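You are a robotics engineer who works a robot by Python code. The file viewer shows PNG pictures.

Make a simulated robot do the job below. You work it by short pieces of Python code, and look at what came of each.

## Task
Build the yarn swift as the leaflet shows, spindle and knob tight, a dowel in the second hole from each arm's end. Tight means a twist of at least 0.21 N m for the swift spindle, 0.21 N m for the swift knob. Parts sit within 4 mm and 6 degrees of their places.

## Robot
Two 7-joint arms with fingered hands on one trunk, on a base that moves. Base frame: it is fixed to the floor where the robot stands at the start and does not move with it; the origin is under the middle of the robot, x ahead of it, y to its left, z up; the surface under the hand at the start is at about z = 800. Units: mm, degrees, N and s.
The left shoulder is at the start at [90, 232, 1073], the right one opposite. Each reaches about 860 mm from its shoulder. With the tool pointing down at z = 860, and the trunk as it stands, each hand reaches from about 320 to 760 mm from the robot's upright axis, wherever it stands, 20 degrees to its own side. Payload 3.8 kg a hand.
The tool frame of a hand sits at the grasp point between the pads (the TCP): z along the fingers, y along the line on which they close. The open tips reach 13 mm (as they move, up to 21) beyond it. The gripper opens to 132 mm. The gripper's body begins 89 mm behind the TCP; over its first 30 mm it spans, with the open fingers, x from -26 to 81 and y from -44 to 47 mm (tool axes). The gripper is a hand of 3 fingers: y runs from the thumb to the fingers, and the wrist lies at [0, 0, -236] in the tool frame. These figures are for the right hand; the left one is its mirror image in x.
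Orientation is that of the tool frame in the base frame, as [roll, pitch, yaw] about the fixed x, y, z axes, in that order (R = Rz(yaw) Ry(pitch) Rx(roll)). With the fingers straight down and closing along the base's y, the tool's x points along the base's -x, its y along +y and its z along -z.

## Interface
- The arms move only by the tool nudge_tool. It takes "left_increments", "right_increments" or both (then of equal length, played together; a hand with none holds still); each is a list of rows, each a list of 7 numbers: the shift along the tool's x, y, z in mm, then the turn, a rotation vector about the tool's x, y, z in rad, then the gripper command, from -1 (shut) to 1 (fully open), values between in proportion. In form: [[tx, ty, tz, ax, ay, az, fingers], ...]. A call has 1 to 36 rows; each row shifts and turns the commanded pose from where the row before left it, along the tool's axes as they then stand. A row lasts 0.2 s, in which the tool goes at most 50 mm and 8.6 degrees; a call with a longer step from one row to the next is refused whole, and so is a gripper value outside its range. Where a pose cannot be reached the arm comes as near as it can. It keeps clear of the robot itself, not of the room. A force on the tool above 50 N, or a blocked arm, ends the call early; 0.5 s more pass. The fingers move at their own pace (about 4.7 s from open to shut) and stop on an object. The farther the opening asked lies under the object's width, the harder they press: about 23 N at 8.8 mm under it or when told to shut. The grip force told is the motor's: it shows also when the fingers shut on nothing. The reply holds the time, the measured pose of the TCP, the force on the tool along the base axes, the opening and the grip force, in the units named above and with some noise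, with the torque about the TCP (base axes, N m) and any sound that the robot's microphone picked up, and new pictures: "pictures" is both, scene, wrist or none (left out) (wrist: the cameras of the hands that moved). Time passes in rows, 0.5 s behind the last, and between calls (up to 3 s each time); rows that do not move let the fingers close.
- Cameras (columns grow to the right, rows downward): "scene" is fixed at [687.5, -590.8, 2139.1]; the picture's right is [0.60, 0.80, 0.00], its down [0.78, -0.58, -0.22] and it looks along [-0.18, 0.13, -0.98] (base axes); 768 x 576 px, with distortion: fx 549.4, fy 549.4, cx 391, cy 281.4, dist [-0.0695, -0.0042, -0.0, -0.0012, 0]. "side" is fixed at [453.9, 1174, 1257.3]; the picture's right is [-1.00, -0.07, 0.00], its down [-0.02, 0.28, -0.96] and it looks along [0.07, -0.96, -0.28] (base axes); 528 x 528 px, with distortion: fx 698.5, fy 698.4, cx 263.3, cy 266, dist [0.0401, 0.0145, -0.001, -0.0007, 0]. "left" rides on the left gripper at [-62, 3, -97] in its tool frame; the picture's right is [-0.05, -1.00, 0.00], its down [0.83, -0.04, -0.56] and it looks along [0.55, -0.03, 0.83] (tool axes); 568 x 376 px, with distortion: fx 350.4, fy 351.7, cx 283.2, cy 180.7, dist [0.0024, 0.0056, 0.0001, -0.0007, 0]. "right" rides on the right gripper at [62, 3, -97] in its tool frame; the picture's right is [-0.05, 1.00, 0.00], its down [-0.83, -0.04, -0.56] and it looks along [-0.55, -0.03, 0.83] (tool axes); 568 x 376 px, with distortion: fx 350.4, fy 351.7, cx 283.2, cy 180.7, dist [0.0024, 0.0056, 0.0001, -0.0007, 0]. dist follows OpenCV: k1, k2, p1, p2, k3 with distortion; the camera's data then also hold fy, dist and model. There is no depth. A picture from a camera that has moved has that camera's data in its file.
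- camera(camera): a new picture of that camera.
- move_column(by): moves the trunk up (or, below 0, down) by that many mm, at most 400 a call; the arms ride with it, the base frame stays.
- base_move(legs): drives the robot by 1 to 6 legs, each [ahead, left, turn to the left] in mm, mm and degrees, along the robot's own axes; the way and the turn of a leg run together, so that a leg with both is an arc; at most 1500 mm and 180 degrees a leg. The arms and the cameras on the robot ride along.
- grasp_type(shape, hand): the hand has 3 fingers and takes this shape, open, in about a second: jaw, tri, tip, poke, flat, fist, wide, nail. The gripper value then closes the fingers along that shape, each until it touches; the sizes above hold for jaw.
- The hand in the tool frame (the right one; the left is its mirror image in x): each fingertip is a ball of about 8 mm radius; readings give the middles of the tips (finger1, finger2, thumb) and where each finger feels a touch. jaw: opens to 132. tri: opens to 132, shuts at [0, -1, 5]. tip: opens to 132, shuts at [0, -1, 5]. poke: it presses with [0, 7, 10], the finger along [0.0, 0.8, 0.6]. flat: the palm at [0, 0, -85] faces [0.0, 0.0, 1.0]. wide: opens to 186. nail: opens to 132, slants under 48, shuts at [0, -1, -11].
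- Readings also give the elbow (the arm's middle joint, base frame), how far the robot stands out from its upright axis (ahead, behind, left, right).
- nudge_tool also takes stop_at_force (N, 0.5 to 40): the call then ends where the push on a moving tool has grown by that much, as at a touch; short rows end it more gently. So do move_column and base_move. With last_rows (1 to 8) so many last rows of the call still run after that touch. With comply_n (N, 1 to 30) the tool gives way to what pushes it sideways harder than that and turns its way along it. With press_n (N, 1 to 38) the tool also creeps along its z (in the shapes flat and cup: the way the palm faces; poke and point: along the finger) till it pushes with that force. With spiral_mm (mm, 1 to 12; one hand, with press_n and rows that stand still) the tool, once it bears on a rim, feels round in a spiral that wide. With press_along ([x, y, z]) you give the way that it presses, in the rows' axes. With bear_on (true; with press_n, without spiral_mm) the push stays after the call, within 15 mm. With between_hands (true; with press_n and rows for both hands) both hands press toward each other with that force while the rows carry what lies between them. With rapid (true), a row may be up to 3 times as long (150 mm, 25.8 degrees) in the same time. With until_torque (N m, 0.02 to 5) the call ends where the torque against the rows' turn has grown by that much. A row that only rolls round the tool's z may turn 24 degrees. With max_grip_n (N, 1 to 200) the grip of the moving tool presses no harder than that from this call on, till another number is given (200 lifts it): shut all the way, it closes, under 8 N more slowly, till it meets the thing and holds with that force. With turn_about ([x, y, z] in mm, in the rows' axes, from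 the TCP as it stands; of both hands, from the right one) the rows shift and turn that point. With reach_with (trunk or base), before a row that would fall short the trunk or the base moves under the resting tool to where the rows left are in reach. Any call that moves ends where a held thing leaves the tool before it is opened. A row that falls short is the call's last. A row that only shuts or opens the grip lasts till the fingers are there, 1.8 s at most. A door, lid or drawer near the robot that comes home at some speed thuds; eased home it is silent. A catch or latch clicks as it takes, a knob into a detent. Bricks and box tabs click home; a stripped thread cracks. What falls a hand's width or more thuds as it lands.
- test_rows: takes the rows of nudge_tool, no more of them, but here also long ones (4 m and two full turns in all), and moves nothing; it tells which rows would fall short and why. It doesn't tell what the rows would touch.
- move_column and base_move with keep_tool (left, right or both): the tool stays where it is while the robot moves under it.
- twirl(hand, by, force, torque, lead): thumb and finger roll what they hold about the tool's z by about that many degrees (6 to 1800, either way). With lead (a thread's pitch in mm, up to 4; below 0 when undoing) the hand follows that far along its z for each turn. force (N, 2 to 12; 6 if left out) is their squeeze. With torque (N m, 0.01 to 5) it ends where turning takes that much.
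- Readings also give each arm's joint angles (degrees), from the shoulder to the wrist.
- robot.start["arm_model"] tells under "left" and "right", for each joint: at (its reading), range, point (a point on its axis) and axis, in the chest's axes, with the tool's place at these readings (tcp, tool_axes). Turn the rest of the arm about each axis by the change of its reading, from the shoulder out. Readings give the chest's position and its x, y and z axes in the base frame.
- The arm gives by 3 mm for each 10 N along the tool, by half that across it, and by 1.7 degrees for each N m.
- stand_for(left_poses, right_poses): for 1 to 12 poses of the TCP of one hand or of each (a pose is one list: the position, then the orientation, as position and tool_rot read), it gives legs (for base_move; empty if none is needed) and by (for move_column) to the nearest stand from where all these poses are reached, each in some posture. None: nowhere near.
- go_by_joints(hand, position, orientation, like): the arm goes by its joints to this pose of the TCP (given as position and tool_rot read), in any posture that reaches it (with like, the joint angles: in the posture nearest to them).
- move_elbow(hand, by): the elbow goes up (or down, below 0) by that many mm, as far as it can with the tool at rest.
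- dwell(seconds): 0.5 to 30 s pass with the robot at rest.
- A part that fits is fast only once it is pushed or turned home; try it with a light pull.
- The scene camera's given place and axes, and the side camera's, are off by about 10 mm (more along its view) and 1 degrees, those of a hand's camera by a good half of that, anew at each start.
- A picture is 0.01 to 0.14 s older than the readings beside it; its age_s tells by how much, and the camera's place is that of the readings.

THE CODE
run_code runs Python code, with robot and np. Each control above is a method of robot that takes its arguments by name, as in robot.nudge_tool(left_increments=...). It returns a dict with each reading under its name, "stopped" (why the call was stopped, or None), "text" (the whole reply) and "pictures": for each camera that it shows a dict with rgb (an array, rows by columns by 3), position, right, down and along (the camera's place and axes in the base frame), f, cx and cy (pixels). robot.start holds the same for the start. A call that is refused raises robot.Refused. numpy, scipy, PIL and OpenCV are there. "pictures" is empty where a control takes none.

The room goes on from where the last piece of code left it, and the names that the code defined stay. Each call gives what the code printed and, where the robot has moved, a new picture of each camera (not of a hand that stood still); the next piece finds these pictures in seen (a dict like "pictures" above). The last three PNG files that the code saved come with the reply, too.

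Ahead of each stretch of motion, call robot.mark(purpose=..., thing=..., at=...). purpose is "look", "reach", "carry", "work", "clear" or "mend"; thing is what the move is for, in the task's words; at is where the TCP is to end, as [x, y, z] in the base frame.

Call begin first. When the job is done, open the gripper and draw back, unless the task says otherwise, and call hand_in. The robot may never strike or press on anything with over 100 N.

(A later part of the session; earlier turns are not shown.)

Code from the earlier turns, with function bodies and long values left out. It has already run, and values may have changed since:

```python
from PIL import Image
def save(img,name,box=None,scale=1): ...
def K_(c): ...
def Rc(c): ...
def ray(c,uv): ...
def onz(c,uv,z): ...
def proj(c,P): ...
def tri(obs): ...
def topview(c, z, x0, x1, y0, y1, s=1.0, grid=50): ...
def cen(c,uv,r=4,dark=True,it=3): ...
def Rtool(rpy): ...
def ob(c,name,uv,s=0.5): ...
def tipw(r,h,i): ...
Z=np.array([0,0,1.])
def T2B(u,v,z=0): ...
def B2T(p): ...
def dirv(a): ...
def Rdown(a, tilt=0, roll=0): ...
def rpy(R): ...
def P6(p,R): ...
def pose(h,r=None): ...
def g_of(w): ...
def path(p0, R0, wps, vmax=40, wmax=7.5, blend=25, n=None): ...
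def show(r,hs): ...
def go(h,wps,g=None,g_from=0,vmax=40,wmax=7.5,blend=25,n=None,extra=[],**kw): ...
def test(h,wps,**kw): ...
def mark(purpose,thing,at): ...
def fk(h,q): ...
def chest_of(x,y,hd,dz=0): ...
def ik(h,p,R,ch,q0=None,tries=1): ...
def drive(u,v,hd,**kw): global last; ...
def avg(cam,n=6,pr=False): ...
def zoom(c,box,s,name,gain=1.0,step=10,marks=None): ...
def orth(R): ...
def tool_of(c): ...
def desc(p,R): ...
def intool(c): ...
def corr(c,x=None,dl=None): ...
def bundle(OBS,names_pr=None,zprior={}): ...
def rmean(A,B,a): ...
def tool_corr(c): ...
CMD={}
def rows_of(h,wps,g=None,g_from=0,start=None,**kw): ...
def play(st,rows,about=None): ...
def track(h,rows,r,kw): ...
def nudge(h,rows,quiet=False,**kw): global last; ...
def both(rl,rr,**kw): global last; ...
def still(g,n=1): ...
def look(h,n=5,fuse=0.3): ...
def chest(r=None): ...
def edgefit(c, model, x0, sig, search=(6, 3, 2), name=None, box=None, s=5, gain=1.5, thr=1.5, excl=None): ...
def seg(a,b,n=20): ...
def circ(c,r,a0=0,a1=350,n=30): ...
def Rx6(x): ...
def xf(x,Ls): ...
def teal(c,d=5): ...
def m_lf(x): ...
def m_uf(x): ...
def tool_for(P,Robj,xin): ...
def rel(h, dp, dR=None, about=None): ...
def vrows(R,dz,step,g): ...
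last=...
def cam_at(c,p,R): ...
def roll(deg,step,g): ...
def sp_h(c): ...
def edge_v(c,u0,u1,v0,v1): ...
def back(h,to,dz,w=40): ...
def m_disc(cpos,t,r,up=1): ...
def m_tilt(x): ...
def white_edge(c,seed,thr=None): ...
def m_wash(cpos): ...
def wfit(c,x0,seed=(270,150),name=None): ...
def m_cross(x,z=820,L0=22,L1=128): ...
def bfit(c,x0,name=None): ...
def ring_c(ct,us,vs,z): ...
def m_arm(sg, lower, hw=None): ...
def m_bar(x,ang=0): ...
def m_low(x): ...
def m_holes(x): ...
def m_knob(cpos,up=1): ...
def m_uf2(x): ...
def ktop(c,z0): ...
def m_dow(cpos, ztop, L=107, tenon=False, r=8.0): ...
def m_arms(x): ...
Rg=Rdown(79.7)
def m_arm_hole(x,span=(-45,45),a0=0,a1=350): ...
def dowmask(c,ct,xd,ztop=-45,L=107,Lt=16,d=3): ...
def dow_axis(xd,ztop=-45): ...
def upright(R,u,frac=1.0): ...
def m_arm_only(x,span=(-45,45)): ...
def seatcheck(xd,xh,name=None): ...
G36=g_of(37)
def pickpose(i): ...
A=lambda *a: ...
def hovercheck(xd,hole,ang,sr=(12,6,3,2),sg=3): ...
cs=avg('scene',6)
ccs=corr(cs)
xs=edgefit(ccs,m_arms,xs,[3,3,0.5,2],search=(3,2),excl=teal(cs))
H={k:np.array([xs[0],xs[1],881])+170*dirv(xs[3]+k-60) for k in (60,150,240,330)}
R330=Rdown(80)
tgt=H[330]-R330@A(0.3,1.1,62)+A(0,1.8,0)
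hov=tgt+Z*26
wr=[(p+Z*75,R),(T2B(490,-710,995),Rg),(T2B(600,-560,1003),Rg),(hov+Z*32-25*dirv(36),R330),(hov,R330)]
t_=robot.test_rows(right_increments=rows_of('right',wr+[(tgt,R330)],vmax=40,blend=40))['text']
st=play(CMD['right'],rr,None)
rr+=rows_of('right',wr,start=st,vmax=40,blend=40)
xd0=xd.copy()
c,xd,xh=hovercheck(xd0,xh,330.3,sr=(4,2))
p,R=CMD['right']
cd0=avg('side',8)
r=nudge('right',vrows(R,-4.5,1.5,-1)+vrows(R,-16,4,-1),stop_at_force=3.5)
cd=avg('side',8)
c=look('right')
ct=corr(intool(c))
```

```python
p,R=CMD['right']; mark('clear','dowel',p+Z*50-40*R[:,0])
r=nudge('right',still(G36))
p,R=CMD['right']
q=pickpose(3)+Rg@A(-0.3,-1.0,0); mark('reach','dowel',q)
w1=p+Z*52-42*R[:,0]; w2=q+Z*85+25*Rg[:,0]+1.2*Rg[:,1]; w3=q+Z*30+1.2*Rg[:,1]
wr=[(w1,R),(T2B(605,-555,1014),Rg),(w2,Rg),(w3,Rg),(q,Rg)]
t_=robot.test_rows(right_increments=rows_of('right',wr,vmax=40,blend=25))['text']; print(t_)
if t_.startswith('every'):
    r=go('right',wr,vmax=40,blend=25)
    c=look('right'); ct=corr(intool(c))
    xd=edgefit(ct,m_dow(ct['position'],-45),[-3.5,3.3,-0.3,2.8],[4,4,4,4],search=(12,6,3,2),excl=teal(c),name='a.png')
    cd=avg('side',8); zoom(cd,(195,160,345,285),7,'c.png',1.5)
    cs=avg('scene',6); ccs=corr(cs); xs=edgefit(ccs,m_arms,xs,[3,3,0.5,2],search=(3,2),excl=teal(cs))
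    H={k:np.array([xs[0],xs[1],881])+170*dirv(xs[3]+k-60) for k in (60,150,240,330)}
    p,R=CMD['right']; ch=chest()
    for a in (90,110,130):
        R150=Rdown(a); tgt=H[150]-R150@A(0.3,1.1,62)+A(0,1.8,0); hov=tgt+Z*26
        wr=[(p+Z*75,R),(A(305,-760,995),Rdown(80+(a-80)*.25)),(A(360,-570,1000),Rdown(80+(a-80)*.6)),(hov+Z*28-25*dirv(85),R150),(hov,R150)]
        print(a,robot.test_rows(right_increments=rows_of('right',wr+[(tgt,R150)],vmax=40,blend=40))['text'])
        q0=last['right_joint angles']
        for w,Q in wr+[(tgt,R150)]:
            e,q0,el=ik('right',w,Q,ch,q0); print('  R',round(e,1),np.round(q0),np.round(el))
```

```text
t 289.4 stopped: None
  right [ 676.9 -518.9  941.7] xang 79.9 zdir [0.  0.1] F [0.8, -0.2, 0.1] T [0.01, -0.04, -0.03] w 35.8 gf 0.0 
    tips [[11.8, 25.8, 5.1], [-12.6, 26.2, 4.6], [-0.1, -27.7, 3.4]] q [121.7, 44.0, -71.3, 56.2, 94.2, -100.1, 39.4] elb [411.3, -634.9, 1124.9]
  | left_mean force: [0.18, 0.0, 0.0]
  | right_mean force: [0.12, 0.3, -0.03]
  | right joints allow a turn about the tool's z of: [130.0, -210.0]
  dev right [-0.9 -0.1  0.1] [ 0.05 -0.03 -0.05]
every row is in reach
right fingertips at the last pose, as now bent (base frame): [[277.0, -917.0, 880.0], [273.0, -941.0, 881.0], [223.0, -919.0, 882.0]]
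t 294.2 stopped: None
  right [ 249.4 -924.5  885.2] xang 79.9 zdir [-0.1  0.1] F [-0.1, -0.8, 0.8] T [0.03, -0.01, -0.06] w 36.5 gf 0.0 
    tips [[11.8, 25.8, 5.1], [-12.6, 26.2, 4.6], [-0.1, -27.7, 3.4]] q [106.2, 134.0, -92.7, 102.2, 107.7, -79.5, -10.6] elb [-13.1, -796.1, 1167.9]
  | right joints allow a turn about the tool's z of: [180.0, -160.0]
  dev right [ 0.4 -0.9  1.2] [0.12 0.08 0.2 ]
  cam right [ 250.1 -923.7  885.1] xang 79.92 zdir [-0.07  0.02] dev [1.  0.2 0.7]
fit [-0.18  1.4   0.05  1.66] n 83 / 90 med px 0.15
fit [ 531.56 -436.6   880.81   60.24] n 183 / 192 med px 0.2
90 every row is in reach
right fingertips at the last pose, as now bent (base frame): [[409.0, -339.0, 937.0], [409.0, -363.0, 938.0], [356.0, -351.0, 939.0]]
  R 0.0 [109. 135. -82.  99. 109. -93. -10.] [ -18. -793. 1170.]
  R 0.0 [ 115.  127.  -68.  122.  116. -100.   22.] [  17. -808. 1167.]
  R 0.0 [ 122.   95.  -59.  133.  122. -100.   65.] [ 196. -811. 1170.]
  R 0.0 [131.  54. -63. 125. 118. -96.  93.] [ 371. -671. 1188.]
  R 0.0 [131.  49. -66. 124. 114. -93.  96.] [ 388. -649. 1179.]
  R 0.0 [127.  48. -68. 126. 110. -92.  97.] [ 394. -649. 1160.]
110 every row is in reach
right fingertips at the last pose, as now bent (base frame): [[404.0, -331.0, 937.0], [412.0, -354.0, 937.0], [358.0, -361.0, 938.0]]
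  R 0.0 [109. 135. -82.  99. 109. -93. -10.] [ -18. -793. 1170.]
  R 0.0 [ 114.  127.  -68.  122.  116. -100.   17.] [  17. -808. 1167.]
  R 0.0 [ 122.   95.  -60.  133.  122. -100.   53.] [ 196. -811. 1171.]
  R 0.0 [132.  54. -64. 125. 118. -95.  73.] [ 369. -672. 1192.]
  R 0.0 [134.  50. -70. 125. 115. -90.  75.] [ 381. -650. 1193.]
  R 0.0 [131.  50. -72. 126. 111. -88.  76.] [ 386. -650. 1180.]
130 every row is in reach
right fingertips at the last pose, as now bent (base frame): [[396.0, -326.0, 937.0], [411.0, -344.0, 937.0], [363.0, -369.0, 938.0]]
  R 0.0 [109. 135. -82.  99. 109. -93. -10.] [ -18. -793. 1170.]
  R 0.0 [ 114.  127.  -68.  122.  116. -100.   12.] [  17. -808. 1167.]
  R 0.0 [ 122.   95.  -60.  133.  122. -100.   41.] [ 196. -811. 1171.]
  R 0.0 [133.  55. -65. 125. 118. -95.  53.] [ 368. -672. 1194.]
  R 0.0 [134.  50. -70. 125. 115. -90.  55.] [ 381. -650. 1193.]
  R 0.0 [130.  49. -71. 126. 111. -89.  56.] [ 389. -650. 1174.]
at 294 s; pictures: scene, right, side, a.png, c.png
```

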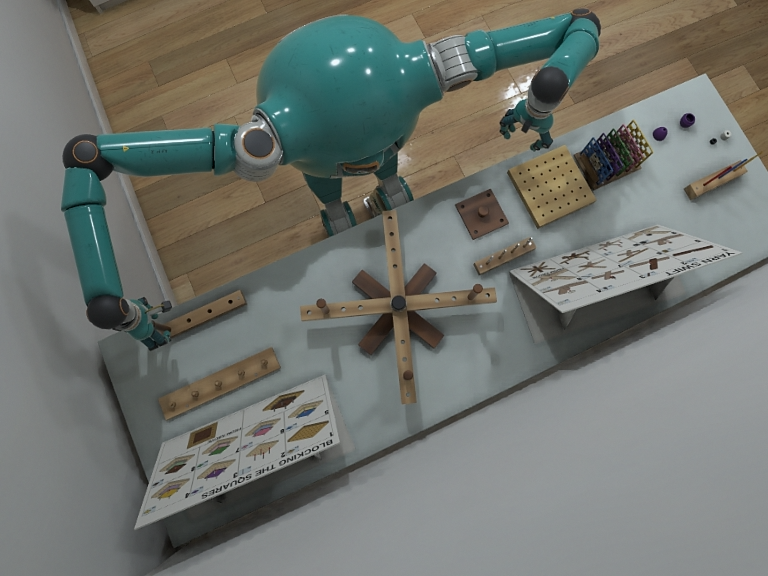

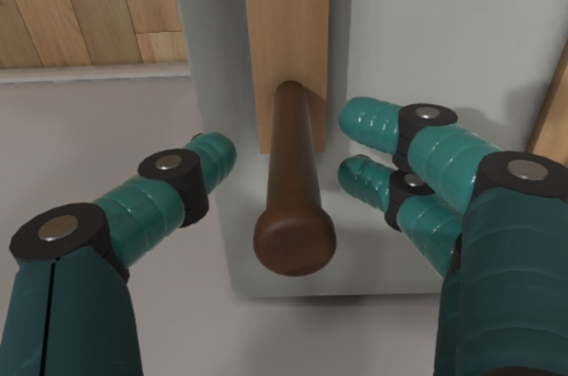

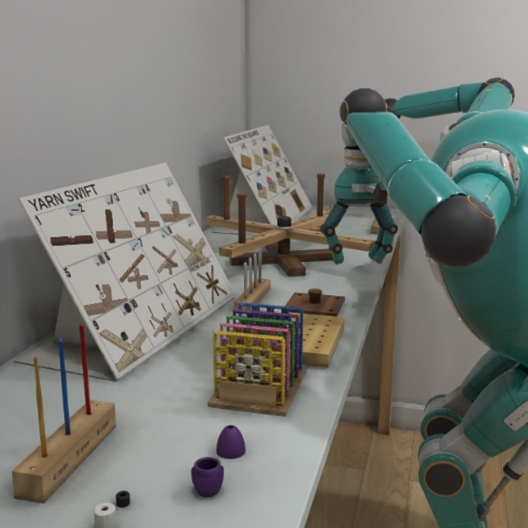

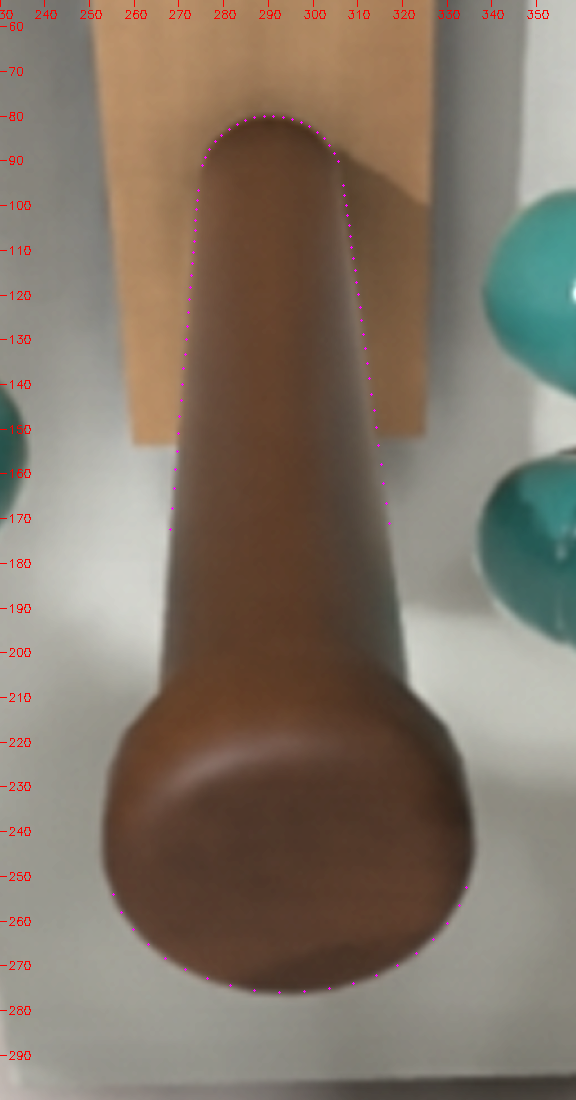

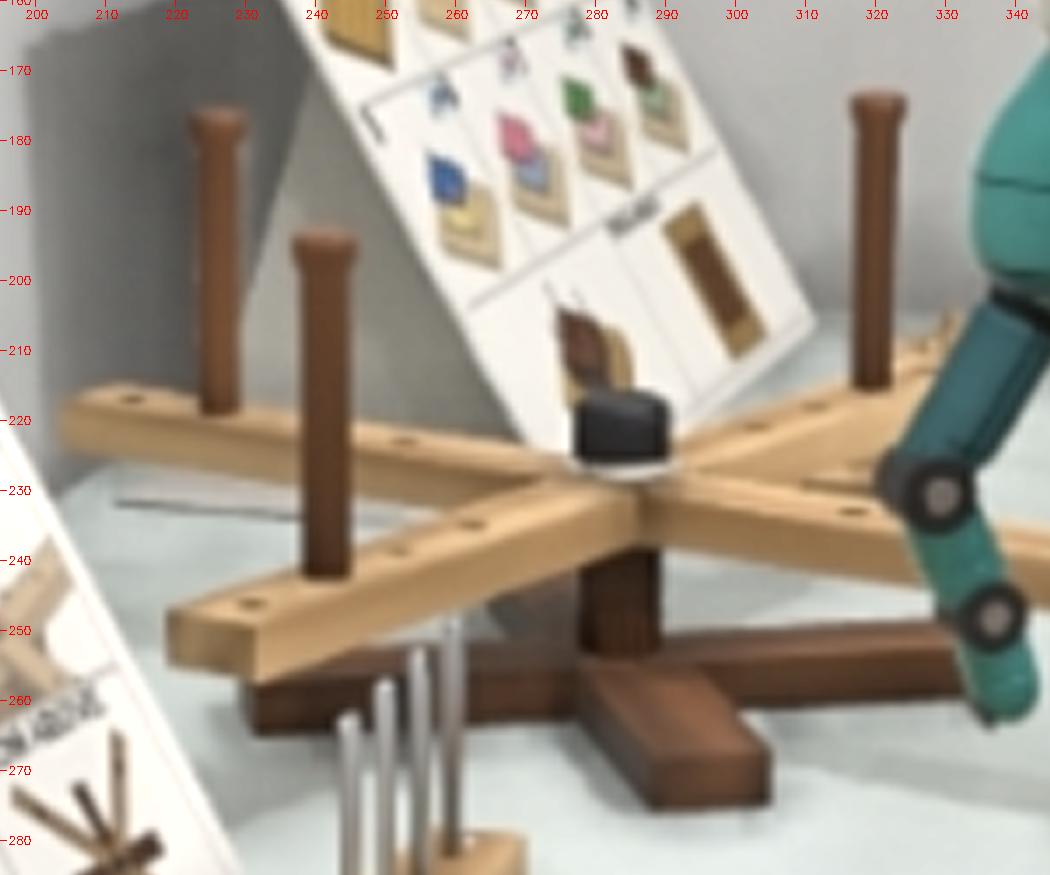

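```python
R150=Rdown(90); tgt=H[150]-R150@A(0.5,0.3,62)+A(-0.6,1.8,0); hov=tgt+Z*26
r=nudge('right',[[0,-0.7,0.8,0,0,0,-1]]+still(-1,7)); print(r.get('right_touch'))
assert r.get('right_touch') and r['right_grip_force']>5
p,R=CMD['right']; mark('carry','dowel',tgt)
wr=[(p+Z*75,R),(A(305,-760,995),Rdown(82.5)),(A(358,-570,1004),Rdown(86)),(hov+Z*30-25*dirv(85),R150),(hov,R150)]
rr=vrows(R,5,5,-1)+vrows(R,18,9,-1); st=play(CMD['right'],rr,None)
rr+=rows_of('right',wr,start=st,vmax=40,blend=40)
r=nudge('right',rr)
c,xd,xh=hovercheck([-2.5,3,0.5,0.5],H[150],150.2)
```

```text
t 296.3 stopped: None
  right [ 249.6 -925.   885.5] xang 79.9 zdir [0.  0.1] F [-0.1, -0.1, 0.1] T [0.02, -0.02, 0.02] w 6.8 gf 8.6 
    tips [[12.1, 10.0, 4.9], [-12.2, 12.0, 5.0], [0.7, -11.5, 4.1]] q [106.1, 134.1, -92.7, 102.5, 107.7, -79.3, -10.5] elb [-13.6, -795.2, 1168.0]
  | left_mean force: [-0.26, -0.11, -0.03]
  | right_mean force: [-0.03, 0.09, 0.15]
  | right_touch: [[6.0, 6.7, 5.1], [-7.9, 8.0, 4.8], [-1.0, -5.1, 3.7]]
  | right joints allow a turn about the tool's z of: [180.0, -160.0]
  dev right [ 0.9 -1.3  1.7] [ 0.07 -0.06  0.09]
[[6.0, 6.7, 5.1], [-7.9, 8.0, 4.8], [-1.0, -5.1, 3.7]]
t 301.1 stopped: None
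  right [ 383.6 -350.   967. ] xang 89.8 zdir [-0.1 -0.3] F [0.2, 0.8, 0.5] T [0.0, -0.01, 0.02] w 6.0 gf 8.8 
    tips [[13.2, 8.2, 4.4], [-11.3, 11.0, 4.9], [0.7, -11.5, 4.1]] q [130.0, 48.5, -66.2, 124.3, 113.2, -93.5, 96.7] elb [389.8, -645.9, 1176.7]
  | right_touch: [[5.8, 5.8, 5.8], [-7.8, 6.9, 5.1], [-0.7, -5.1, 4.6]]
  | right joints allow a turn about the tool's z of: [80.0, -270.0]
  dev right [ 0.5  0.9 -2. ] [-0.3  0.1 -0.2]
  cam right [ 383.3 -349.4  968. ] xang 89.88 zdir [-0.05 -0.35] dev [ 0.1  1.3 -0.4]
fit [-2.49  3.86  1.48  0.56] n 53 / 90 med px 0.2
fit [ 382.45 -350.43  881.94  150.46] n 74 / 148 med px 0.12
tip [ 383.36 -348.92  891.28] hole [ 382.45 -350.43  881.94  150.46] lean [-1.64  0.22]
at 301 s; pictures: scene, right, side, a.png, b.png
```

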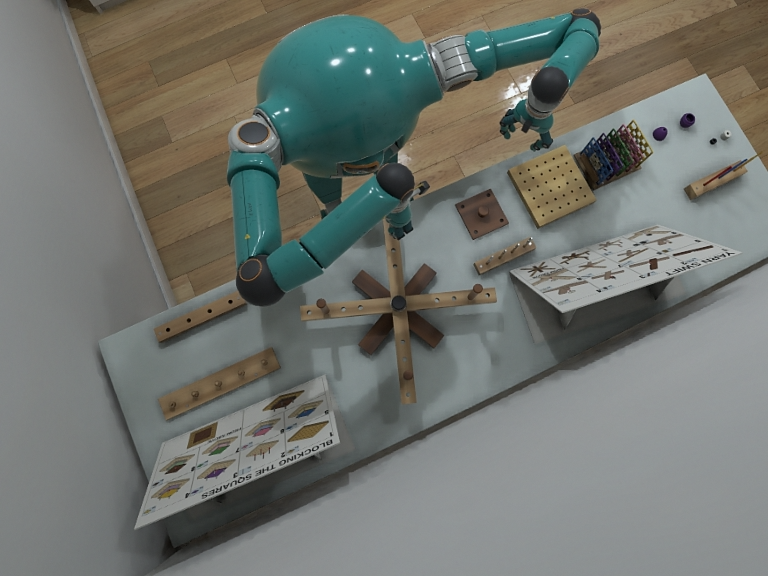

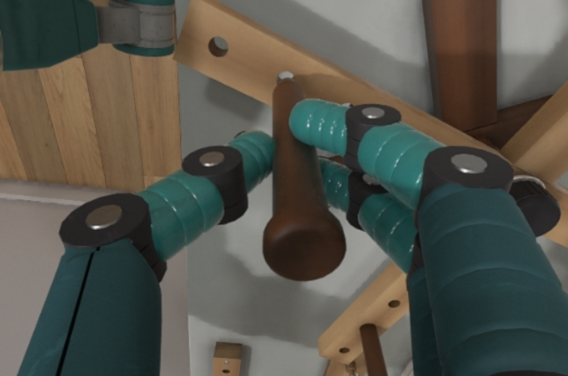

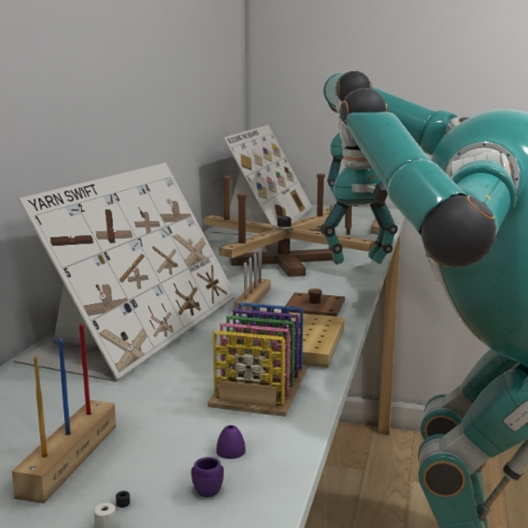

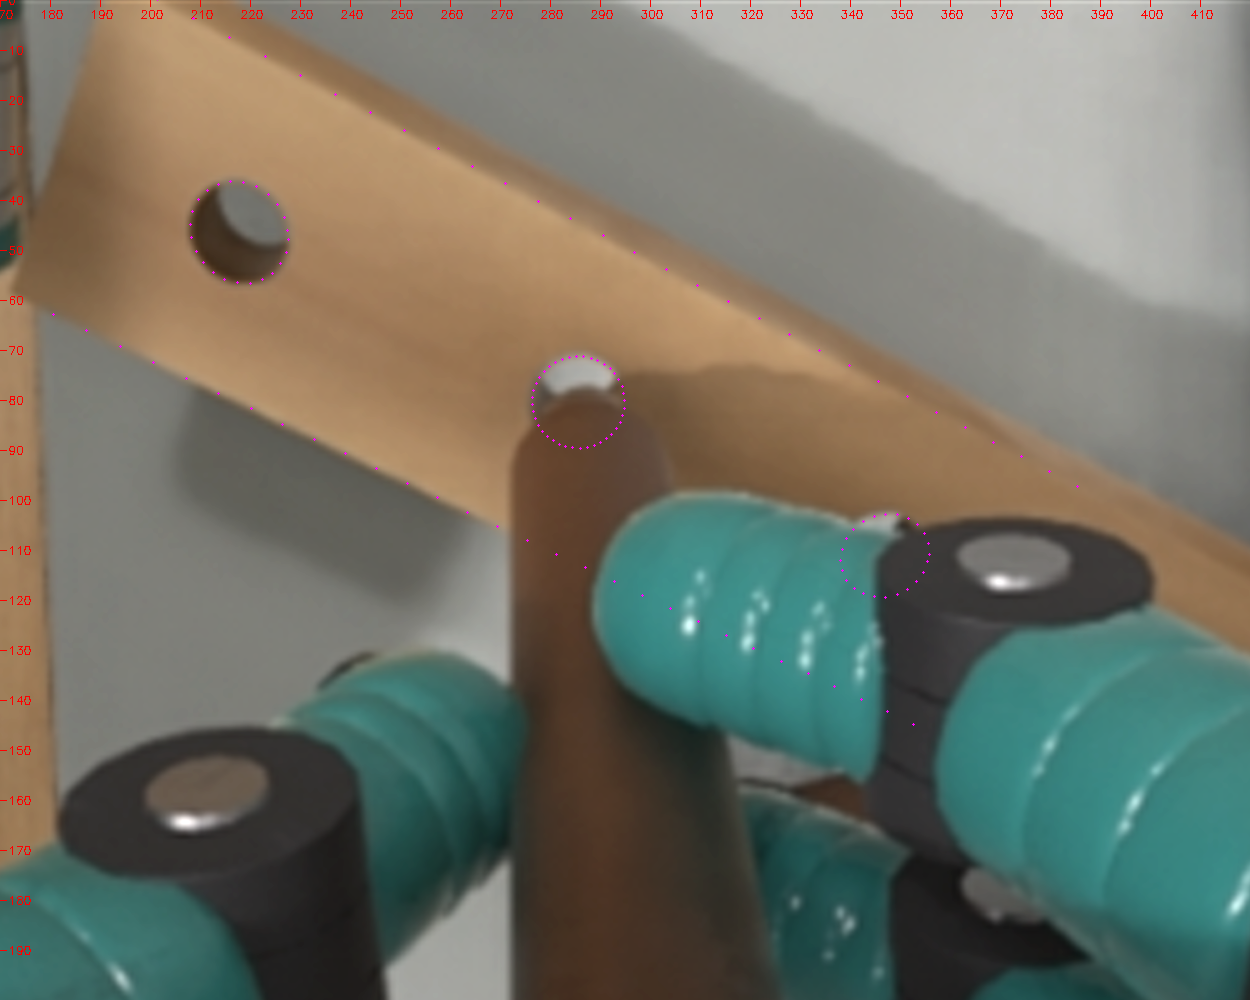

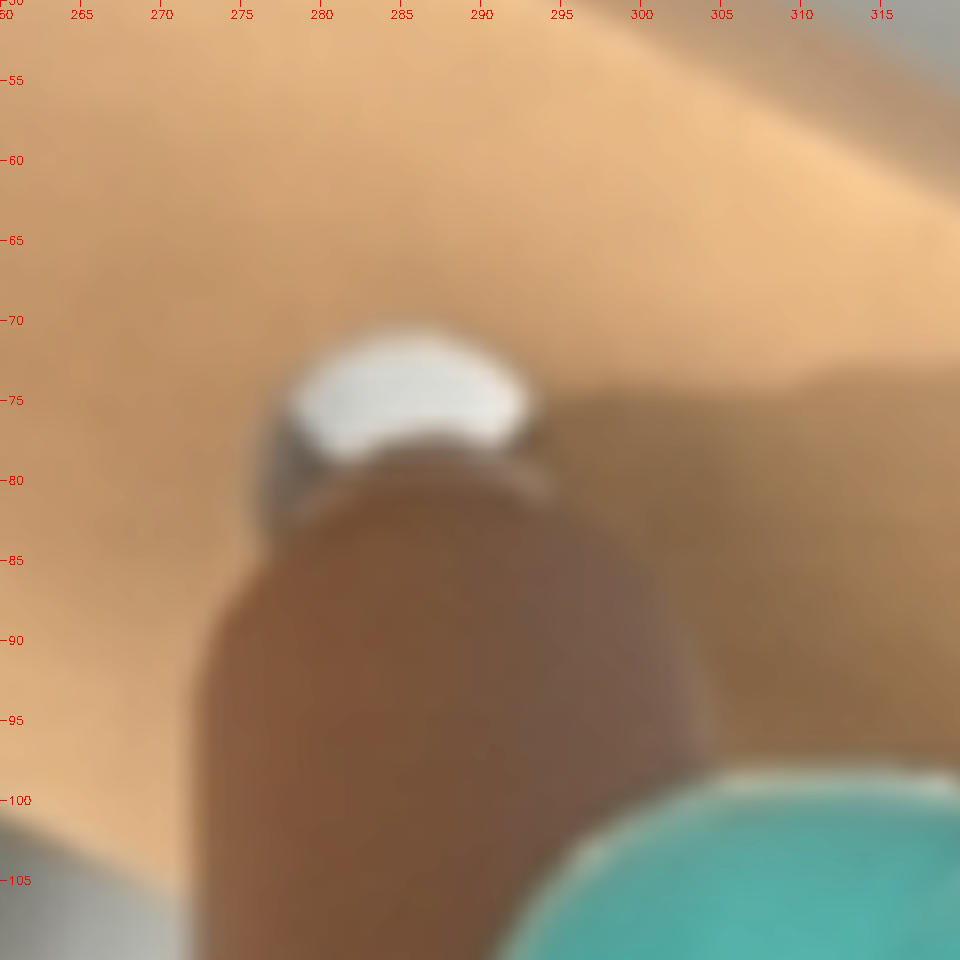

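```python
xd0=xd.copy(); xd0[2]=0.3; a=np.radians(-0.4)
r=nudge('right',[[-0.1,-0.7,3.3,a,0,0,-1],[-0.1,-0.5,2.7,a,0,0,-1]],turn_about=[0,0,77])
c,xd,xh=hovercheck(xd0,xh,150.3,sr=(4,2))
```

```text
t 301.9 stopped: None
  right [ 381.2 -350.9  960. ] xang 89.8 zdir [ 0.7 -0.1] F [-0.3, 0.2, 0.2] T [-0.02, 0.02, 0.02] w 6.0 gf 8.6 
    tips [[13.2, 8.2, 4.4], [-11.3, 11.0, 4.9], [0.7, -11.5, 4.1]] q [129.5, 48.7, -66.4, 125.8, 112.0, -92.7, 97.6] elb [391.2, -649.3, 1172.1]
  | right_touch: [[5.4, 6.4, 4.9], [-6.7, 6.9, 5.6], [-1.8, -4.5, 3.9]]
  | right joints allow a turn about the tool's z of: [80.0, -270.0]
  dev right [ 0.2 -0.4 -2.3] [ 0.07  0.06 -0.12]
  cam right [ 382.4 -349.6  960.5] xang 89.83 zdir [ 0.73 -0.16] dev [ 1.3  1.  -1. ]
fit [-2.49  3.85  1.36  0.58] n 55 / 90 med px 0.19
fit [ 382.81 -349.69  881.66  150.33] n 68 / 148 med px 0.12
tip [ 382.63 -349.06  884.28] hole [ 382.81 -349.69  881.66  150.33] lean [-0.85  0.17]
at 302 s; pictures: scene, right, side, a.png, b.png
```

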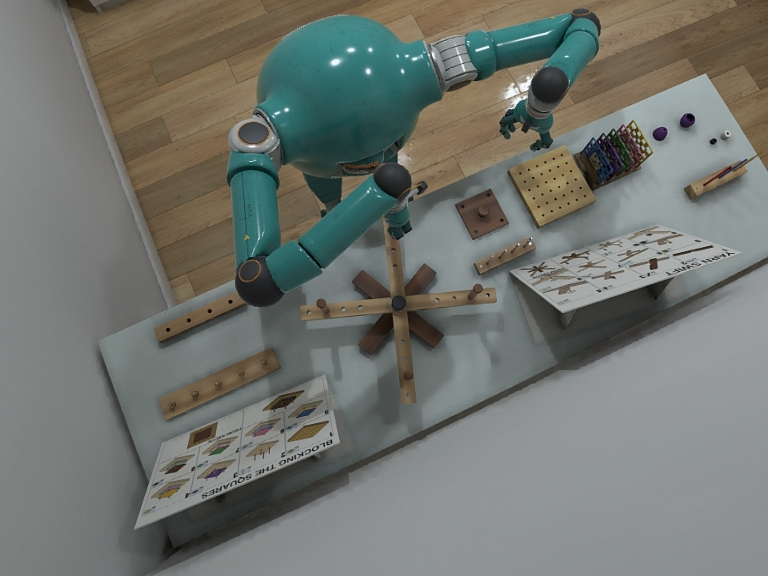

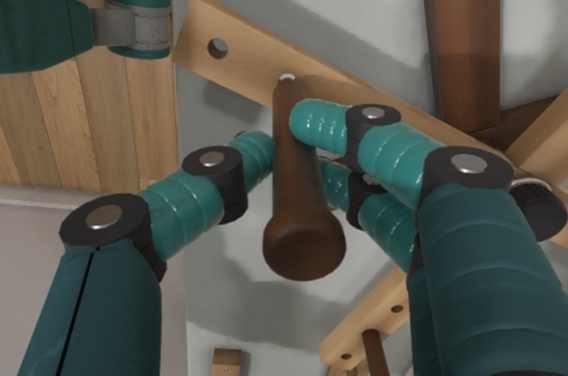

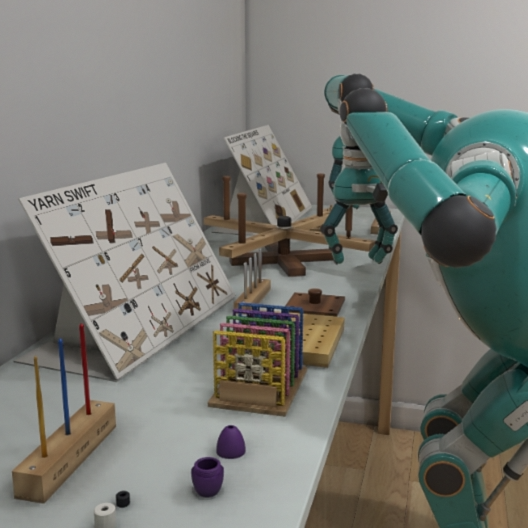

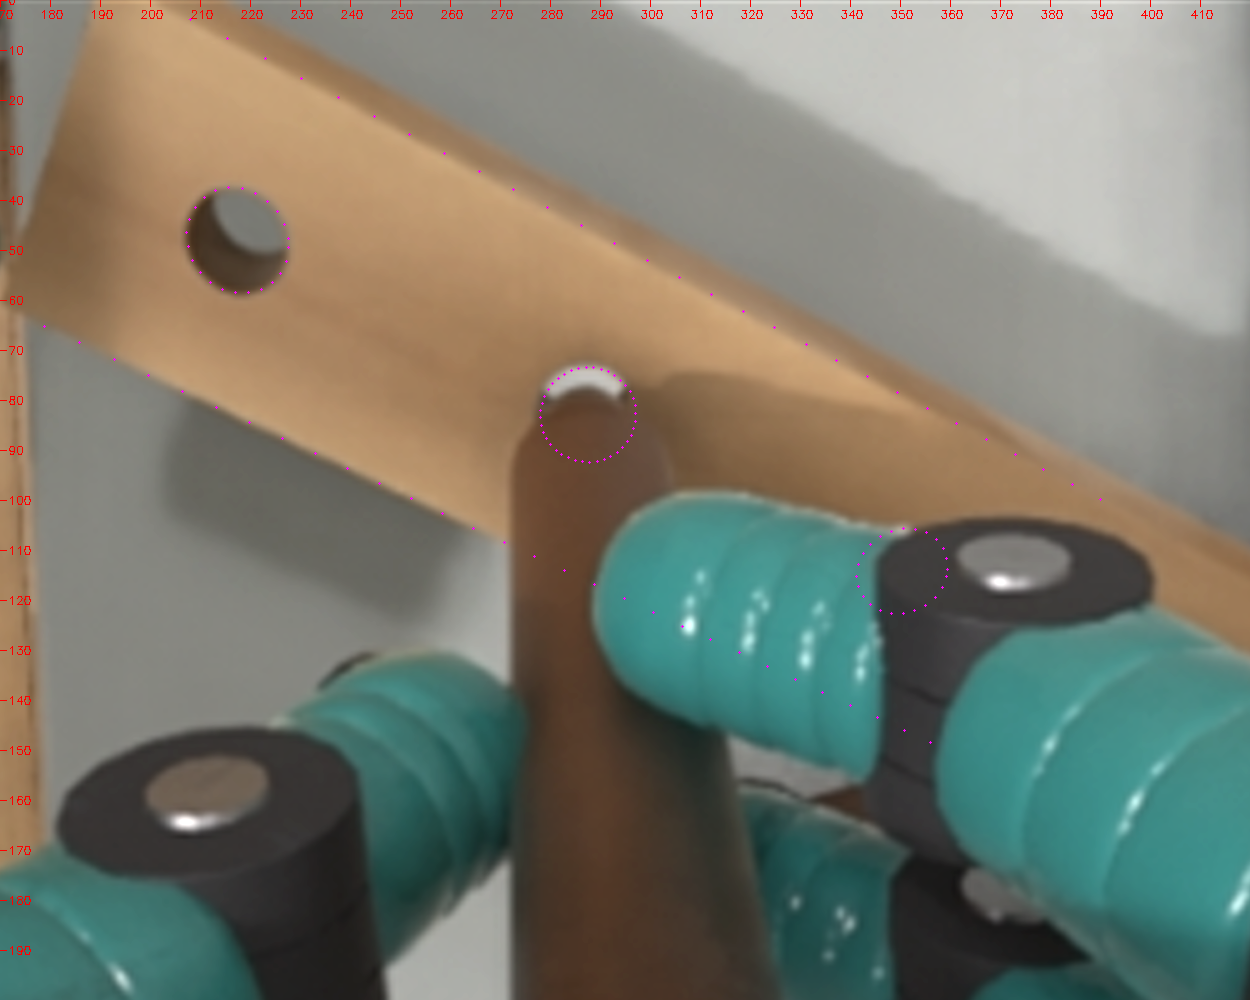

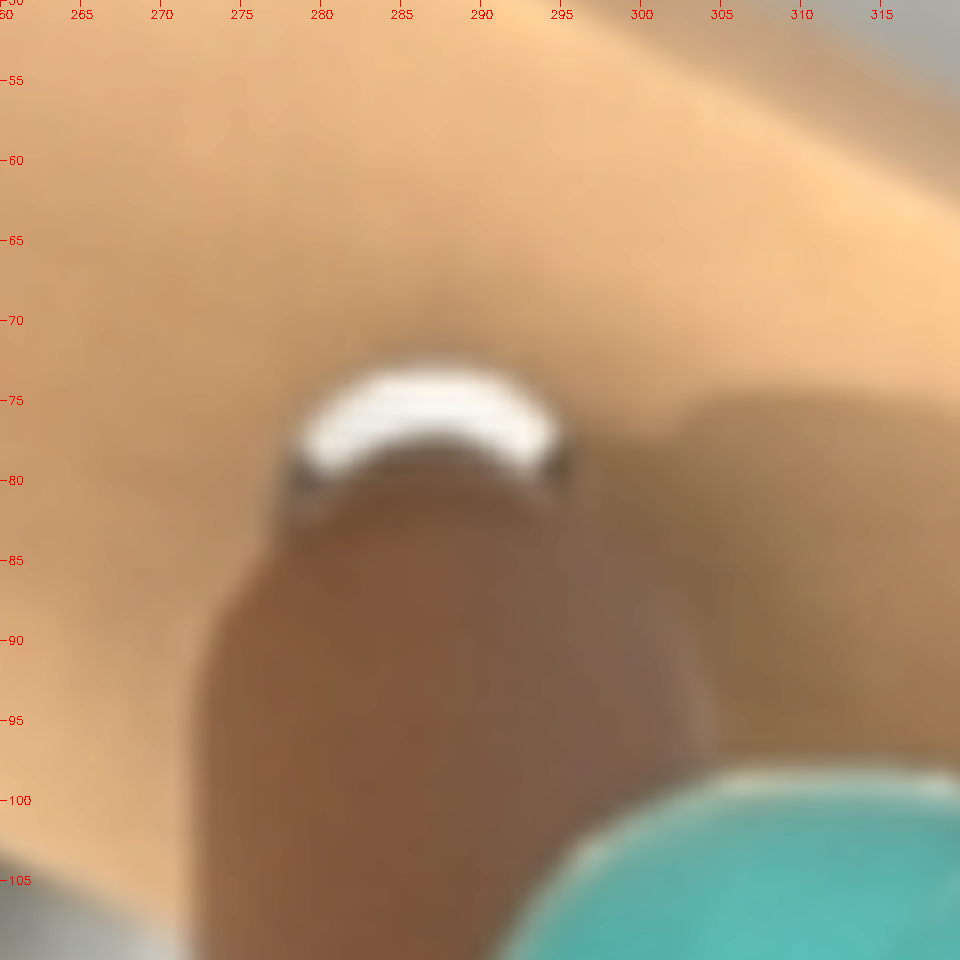

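```python
p,R=CMD['right']; cd0=avg('side',8)
r=nudge('right',[[0.5,0,1.2,0,0,0,-1]]+vrows(R,-3,1.5,-1)+vrows(R,-16,4,-1),stop_at_force=3.5)
cd=avg('side',8)
Image.fromarray(np.vstack([zoom(k,(195,195,385,260),6,None,1.5) for k in (cd0,cd)])).save('b.png')
c=look('right'); ct=corr(intool(c))
xd2=edgefit(ct,m_dow(ct['position'],-45),xd0,[4,4,4,4],search=(6,3,2),excl=teal(c)); zoom(c,(170,0,420,200),5,'a.png',1.3)
p,R=CMD['right']
wr=[(p+Z*52-42*R[:,0],R),(A(345,-540,1015),Rdown(87)),(A(300,-740,1000),Rdown(82))]
test('right',wr)
```

```text
t 303.7 stopped: None
  right [ 382.2 -351.1  941.4] xang 89.8 zdir [ 0.6 -0.1] F [0.4, -0.5, 0.7] T [-0.01, 0.03, 0.01] w 6.2 gf 8.9 
    tips [[13.2, 8.2, 4.4], [-11.3, 11.0, 4.9], [0.7, -11.5, 4.1]] q [127.5, 48.3, -68.0, 127.3, 109.0, -91.3, 98.3] elb [393.9, -650.9, 1162.5]
  | right_touch: [[6.2, 7.0, 5.2], [-7.0, 7.2, 4.4], [-1.5, -5.3, 3.6]]
  | right joints allow a turn about the tool's z of: [80.0, -270.0]
  dev right [ 0.7 -1.3  0.3] [ 0.05  0.14 -0.07]
  cam right [ 382.5 -349.4  941.5] xang 89.91 zdir [ 0.66 -0.  ] dev [0.8 0.8 0.3]
fit [-2.03  3.9  -0.32  0.5 ] n 60 / 90 med px 0.07
every row is in reach
right fingertips at the last pose, as now bent (base frame): [[310.0, -730.0, 996.0], [309.0, -754.0, 996.0], [288.0, -739.0, 997.0]]
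at 304 s; pictures: scene, right, side, b.png, a.png
```

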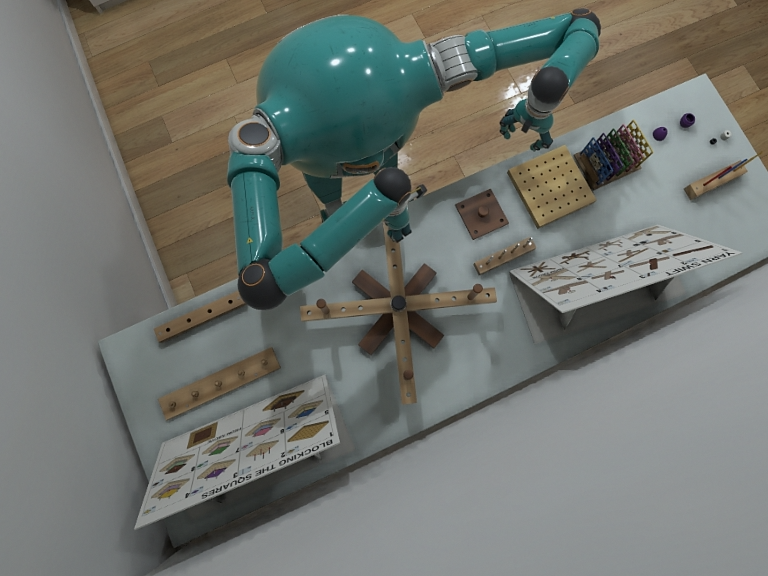

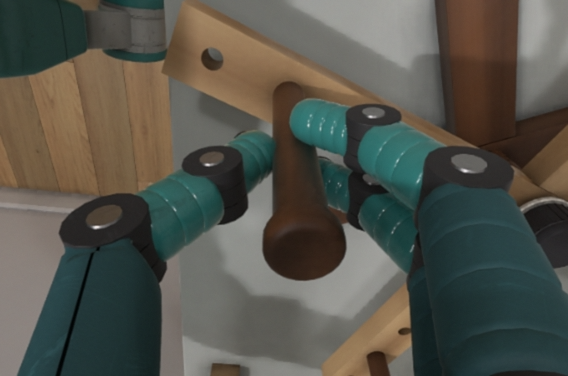

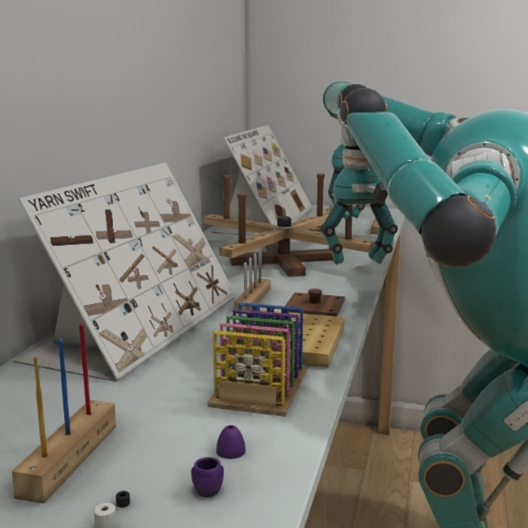

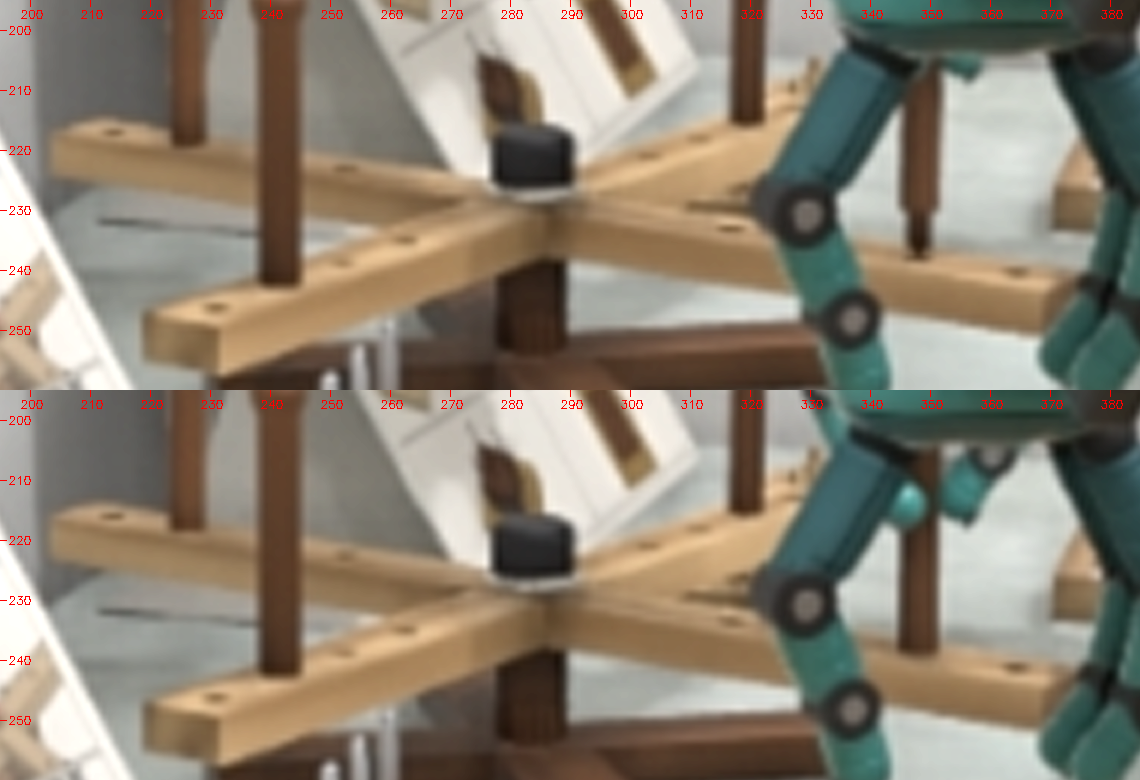

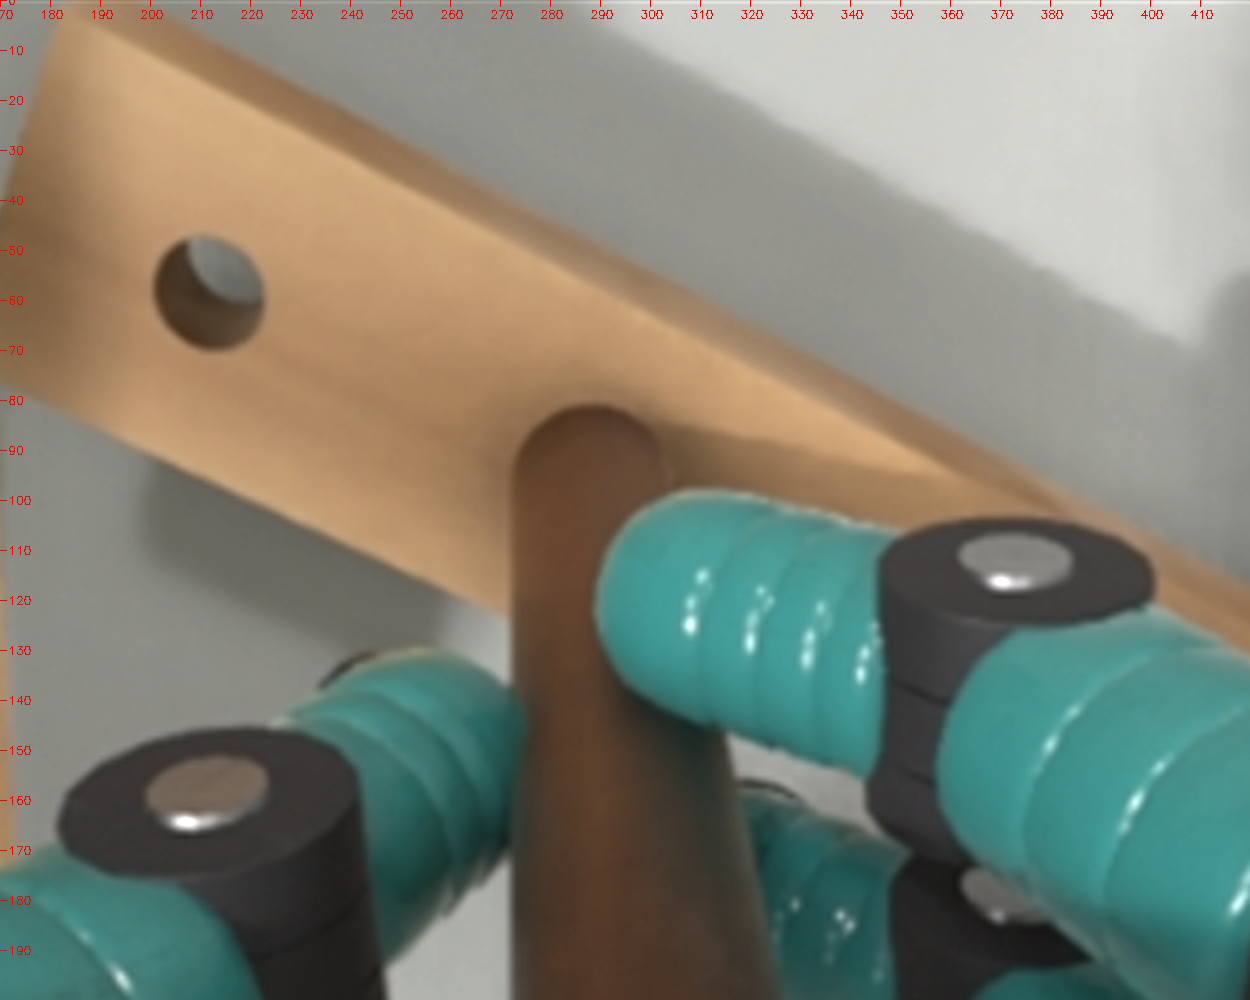

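```python
mark('clear','dowel',wr[-1][0])
r=nudge('right',still(g_of(40)))
r=go('right',wr,vmax=40,blend=25)
cs=avg('scene',10); ccs=corr(cs); cd=avg('side',10); ccd=corr(cd)
xs=edgefit(ccs,m_arms,xs,[3,3,0.5,2],search=(3,2),excl=teal(cs))
xf=edgefit(ccs,lambda x:m_cross(x,L0=60),[531,-436,820,105],[3,3,0.5,2],search=(3,2),excl=teal(cs))
H={k:np.array([xs[0],xs[1],881])+170*dirv(xs[3]+k-60) for k in (60,150,240,330)}
P=[v for v in H.values()]+[v+Z*107 for v in H.values()]
zoom(cs,(280,190,520,420),4.5,'a.png',1.3,marks=list(proj(ccs,P))); zoom(cd,(195,160,385,285),6.5,'b.png',1.5,marks=list(proj(ccd,P)))
s0=robot.start['pictures']['scene']['rgb']; Image.fromarray(np.hstack([s0,cs['rgb']])).save('c.png')
```

```text
t 305.1 stopped: None
  right [ 382.4 -351.2  941.6] xang 89.8 zdir [ 0.7 -0.1] F [0.2, -0.7, -0.3] T [0.03, -0.02, -0.02] w 39.4 gf 0.0 
    tips [[12.3, 27.9, 5.0], [-11.9, 27.5, 5.0], [0.3, -29.1, 3.8]] q [127.5, 48.3, -68.0, 127.3, 109.0, -91.3, 98.3] elb [393.9, -650.9, 1162.5]
  | left_mean force: [-0.12, -0.05, -0.06]
  | right_mean force: [0.05, 0.05, -0.09]
  | right joints allow a turn about the tool's z of: [80.0, -270.0]
  dev right [ 0.5 -1.2  0.3] [-0.   -0.01 -0.07]
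t 308.3 stopped: None
  right [ 300.2 -741.1 1002.1] xang 82.2 zdir [-0.1 -0.4] F [-1.1, 0.3, 0.0] T [-0.03, 0.03, 0.04] w 39.8 gf 0.1 
    tips [[12.3, 27.9, 5.0], [-11.9, 27.5, 5.0], [0.3, -29.1, 3.8]] q [111.7, 127.7, -62.4, 124.9, 118.7, -100.4, 25.9] elb [15.1, -805.6, 1171.4]
  | right joints allow a turn about the tool's z of: [150.0, -200.0]
  dev right [ 0.2 -1.1  2.1] [-0.4   0.05  0.2 ]
fit [ 531.71 -436.84  880.8    60.43] n 182 / 192 med px 0.25
fit [ 531.2  -437.57  820.12  105.57] n 188 / 192 med px 0.18
at 308 s; pictures: scene, right, side, a.png, b.png, c.png
```

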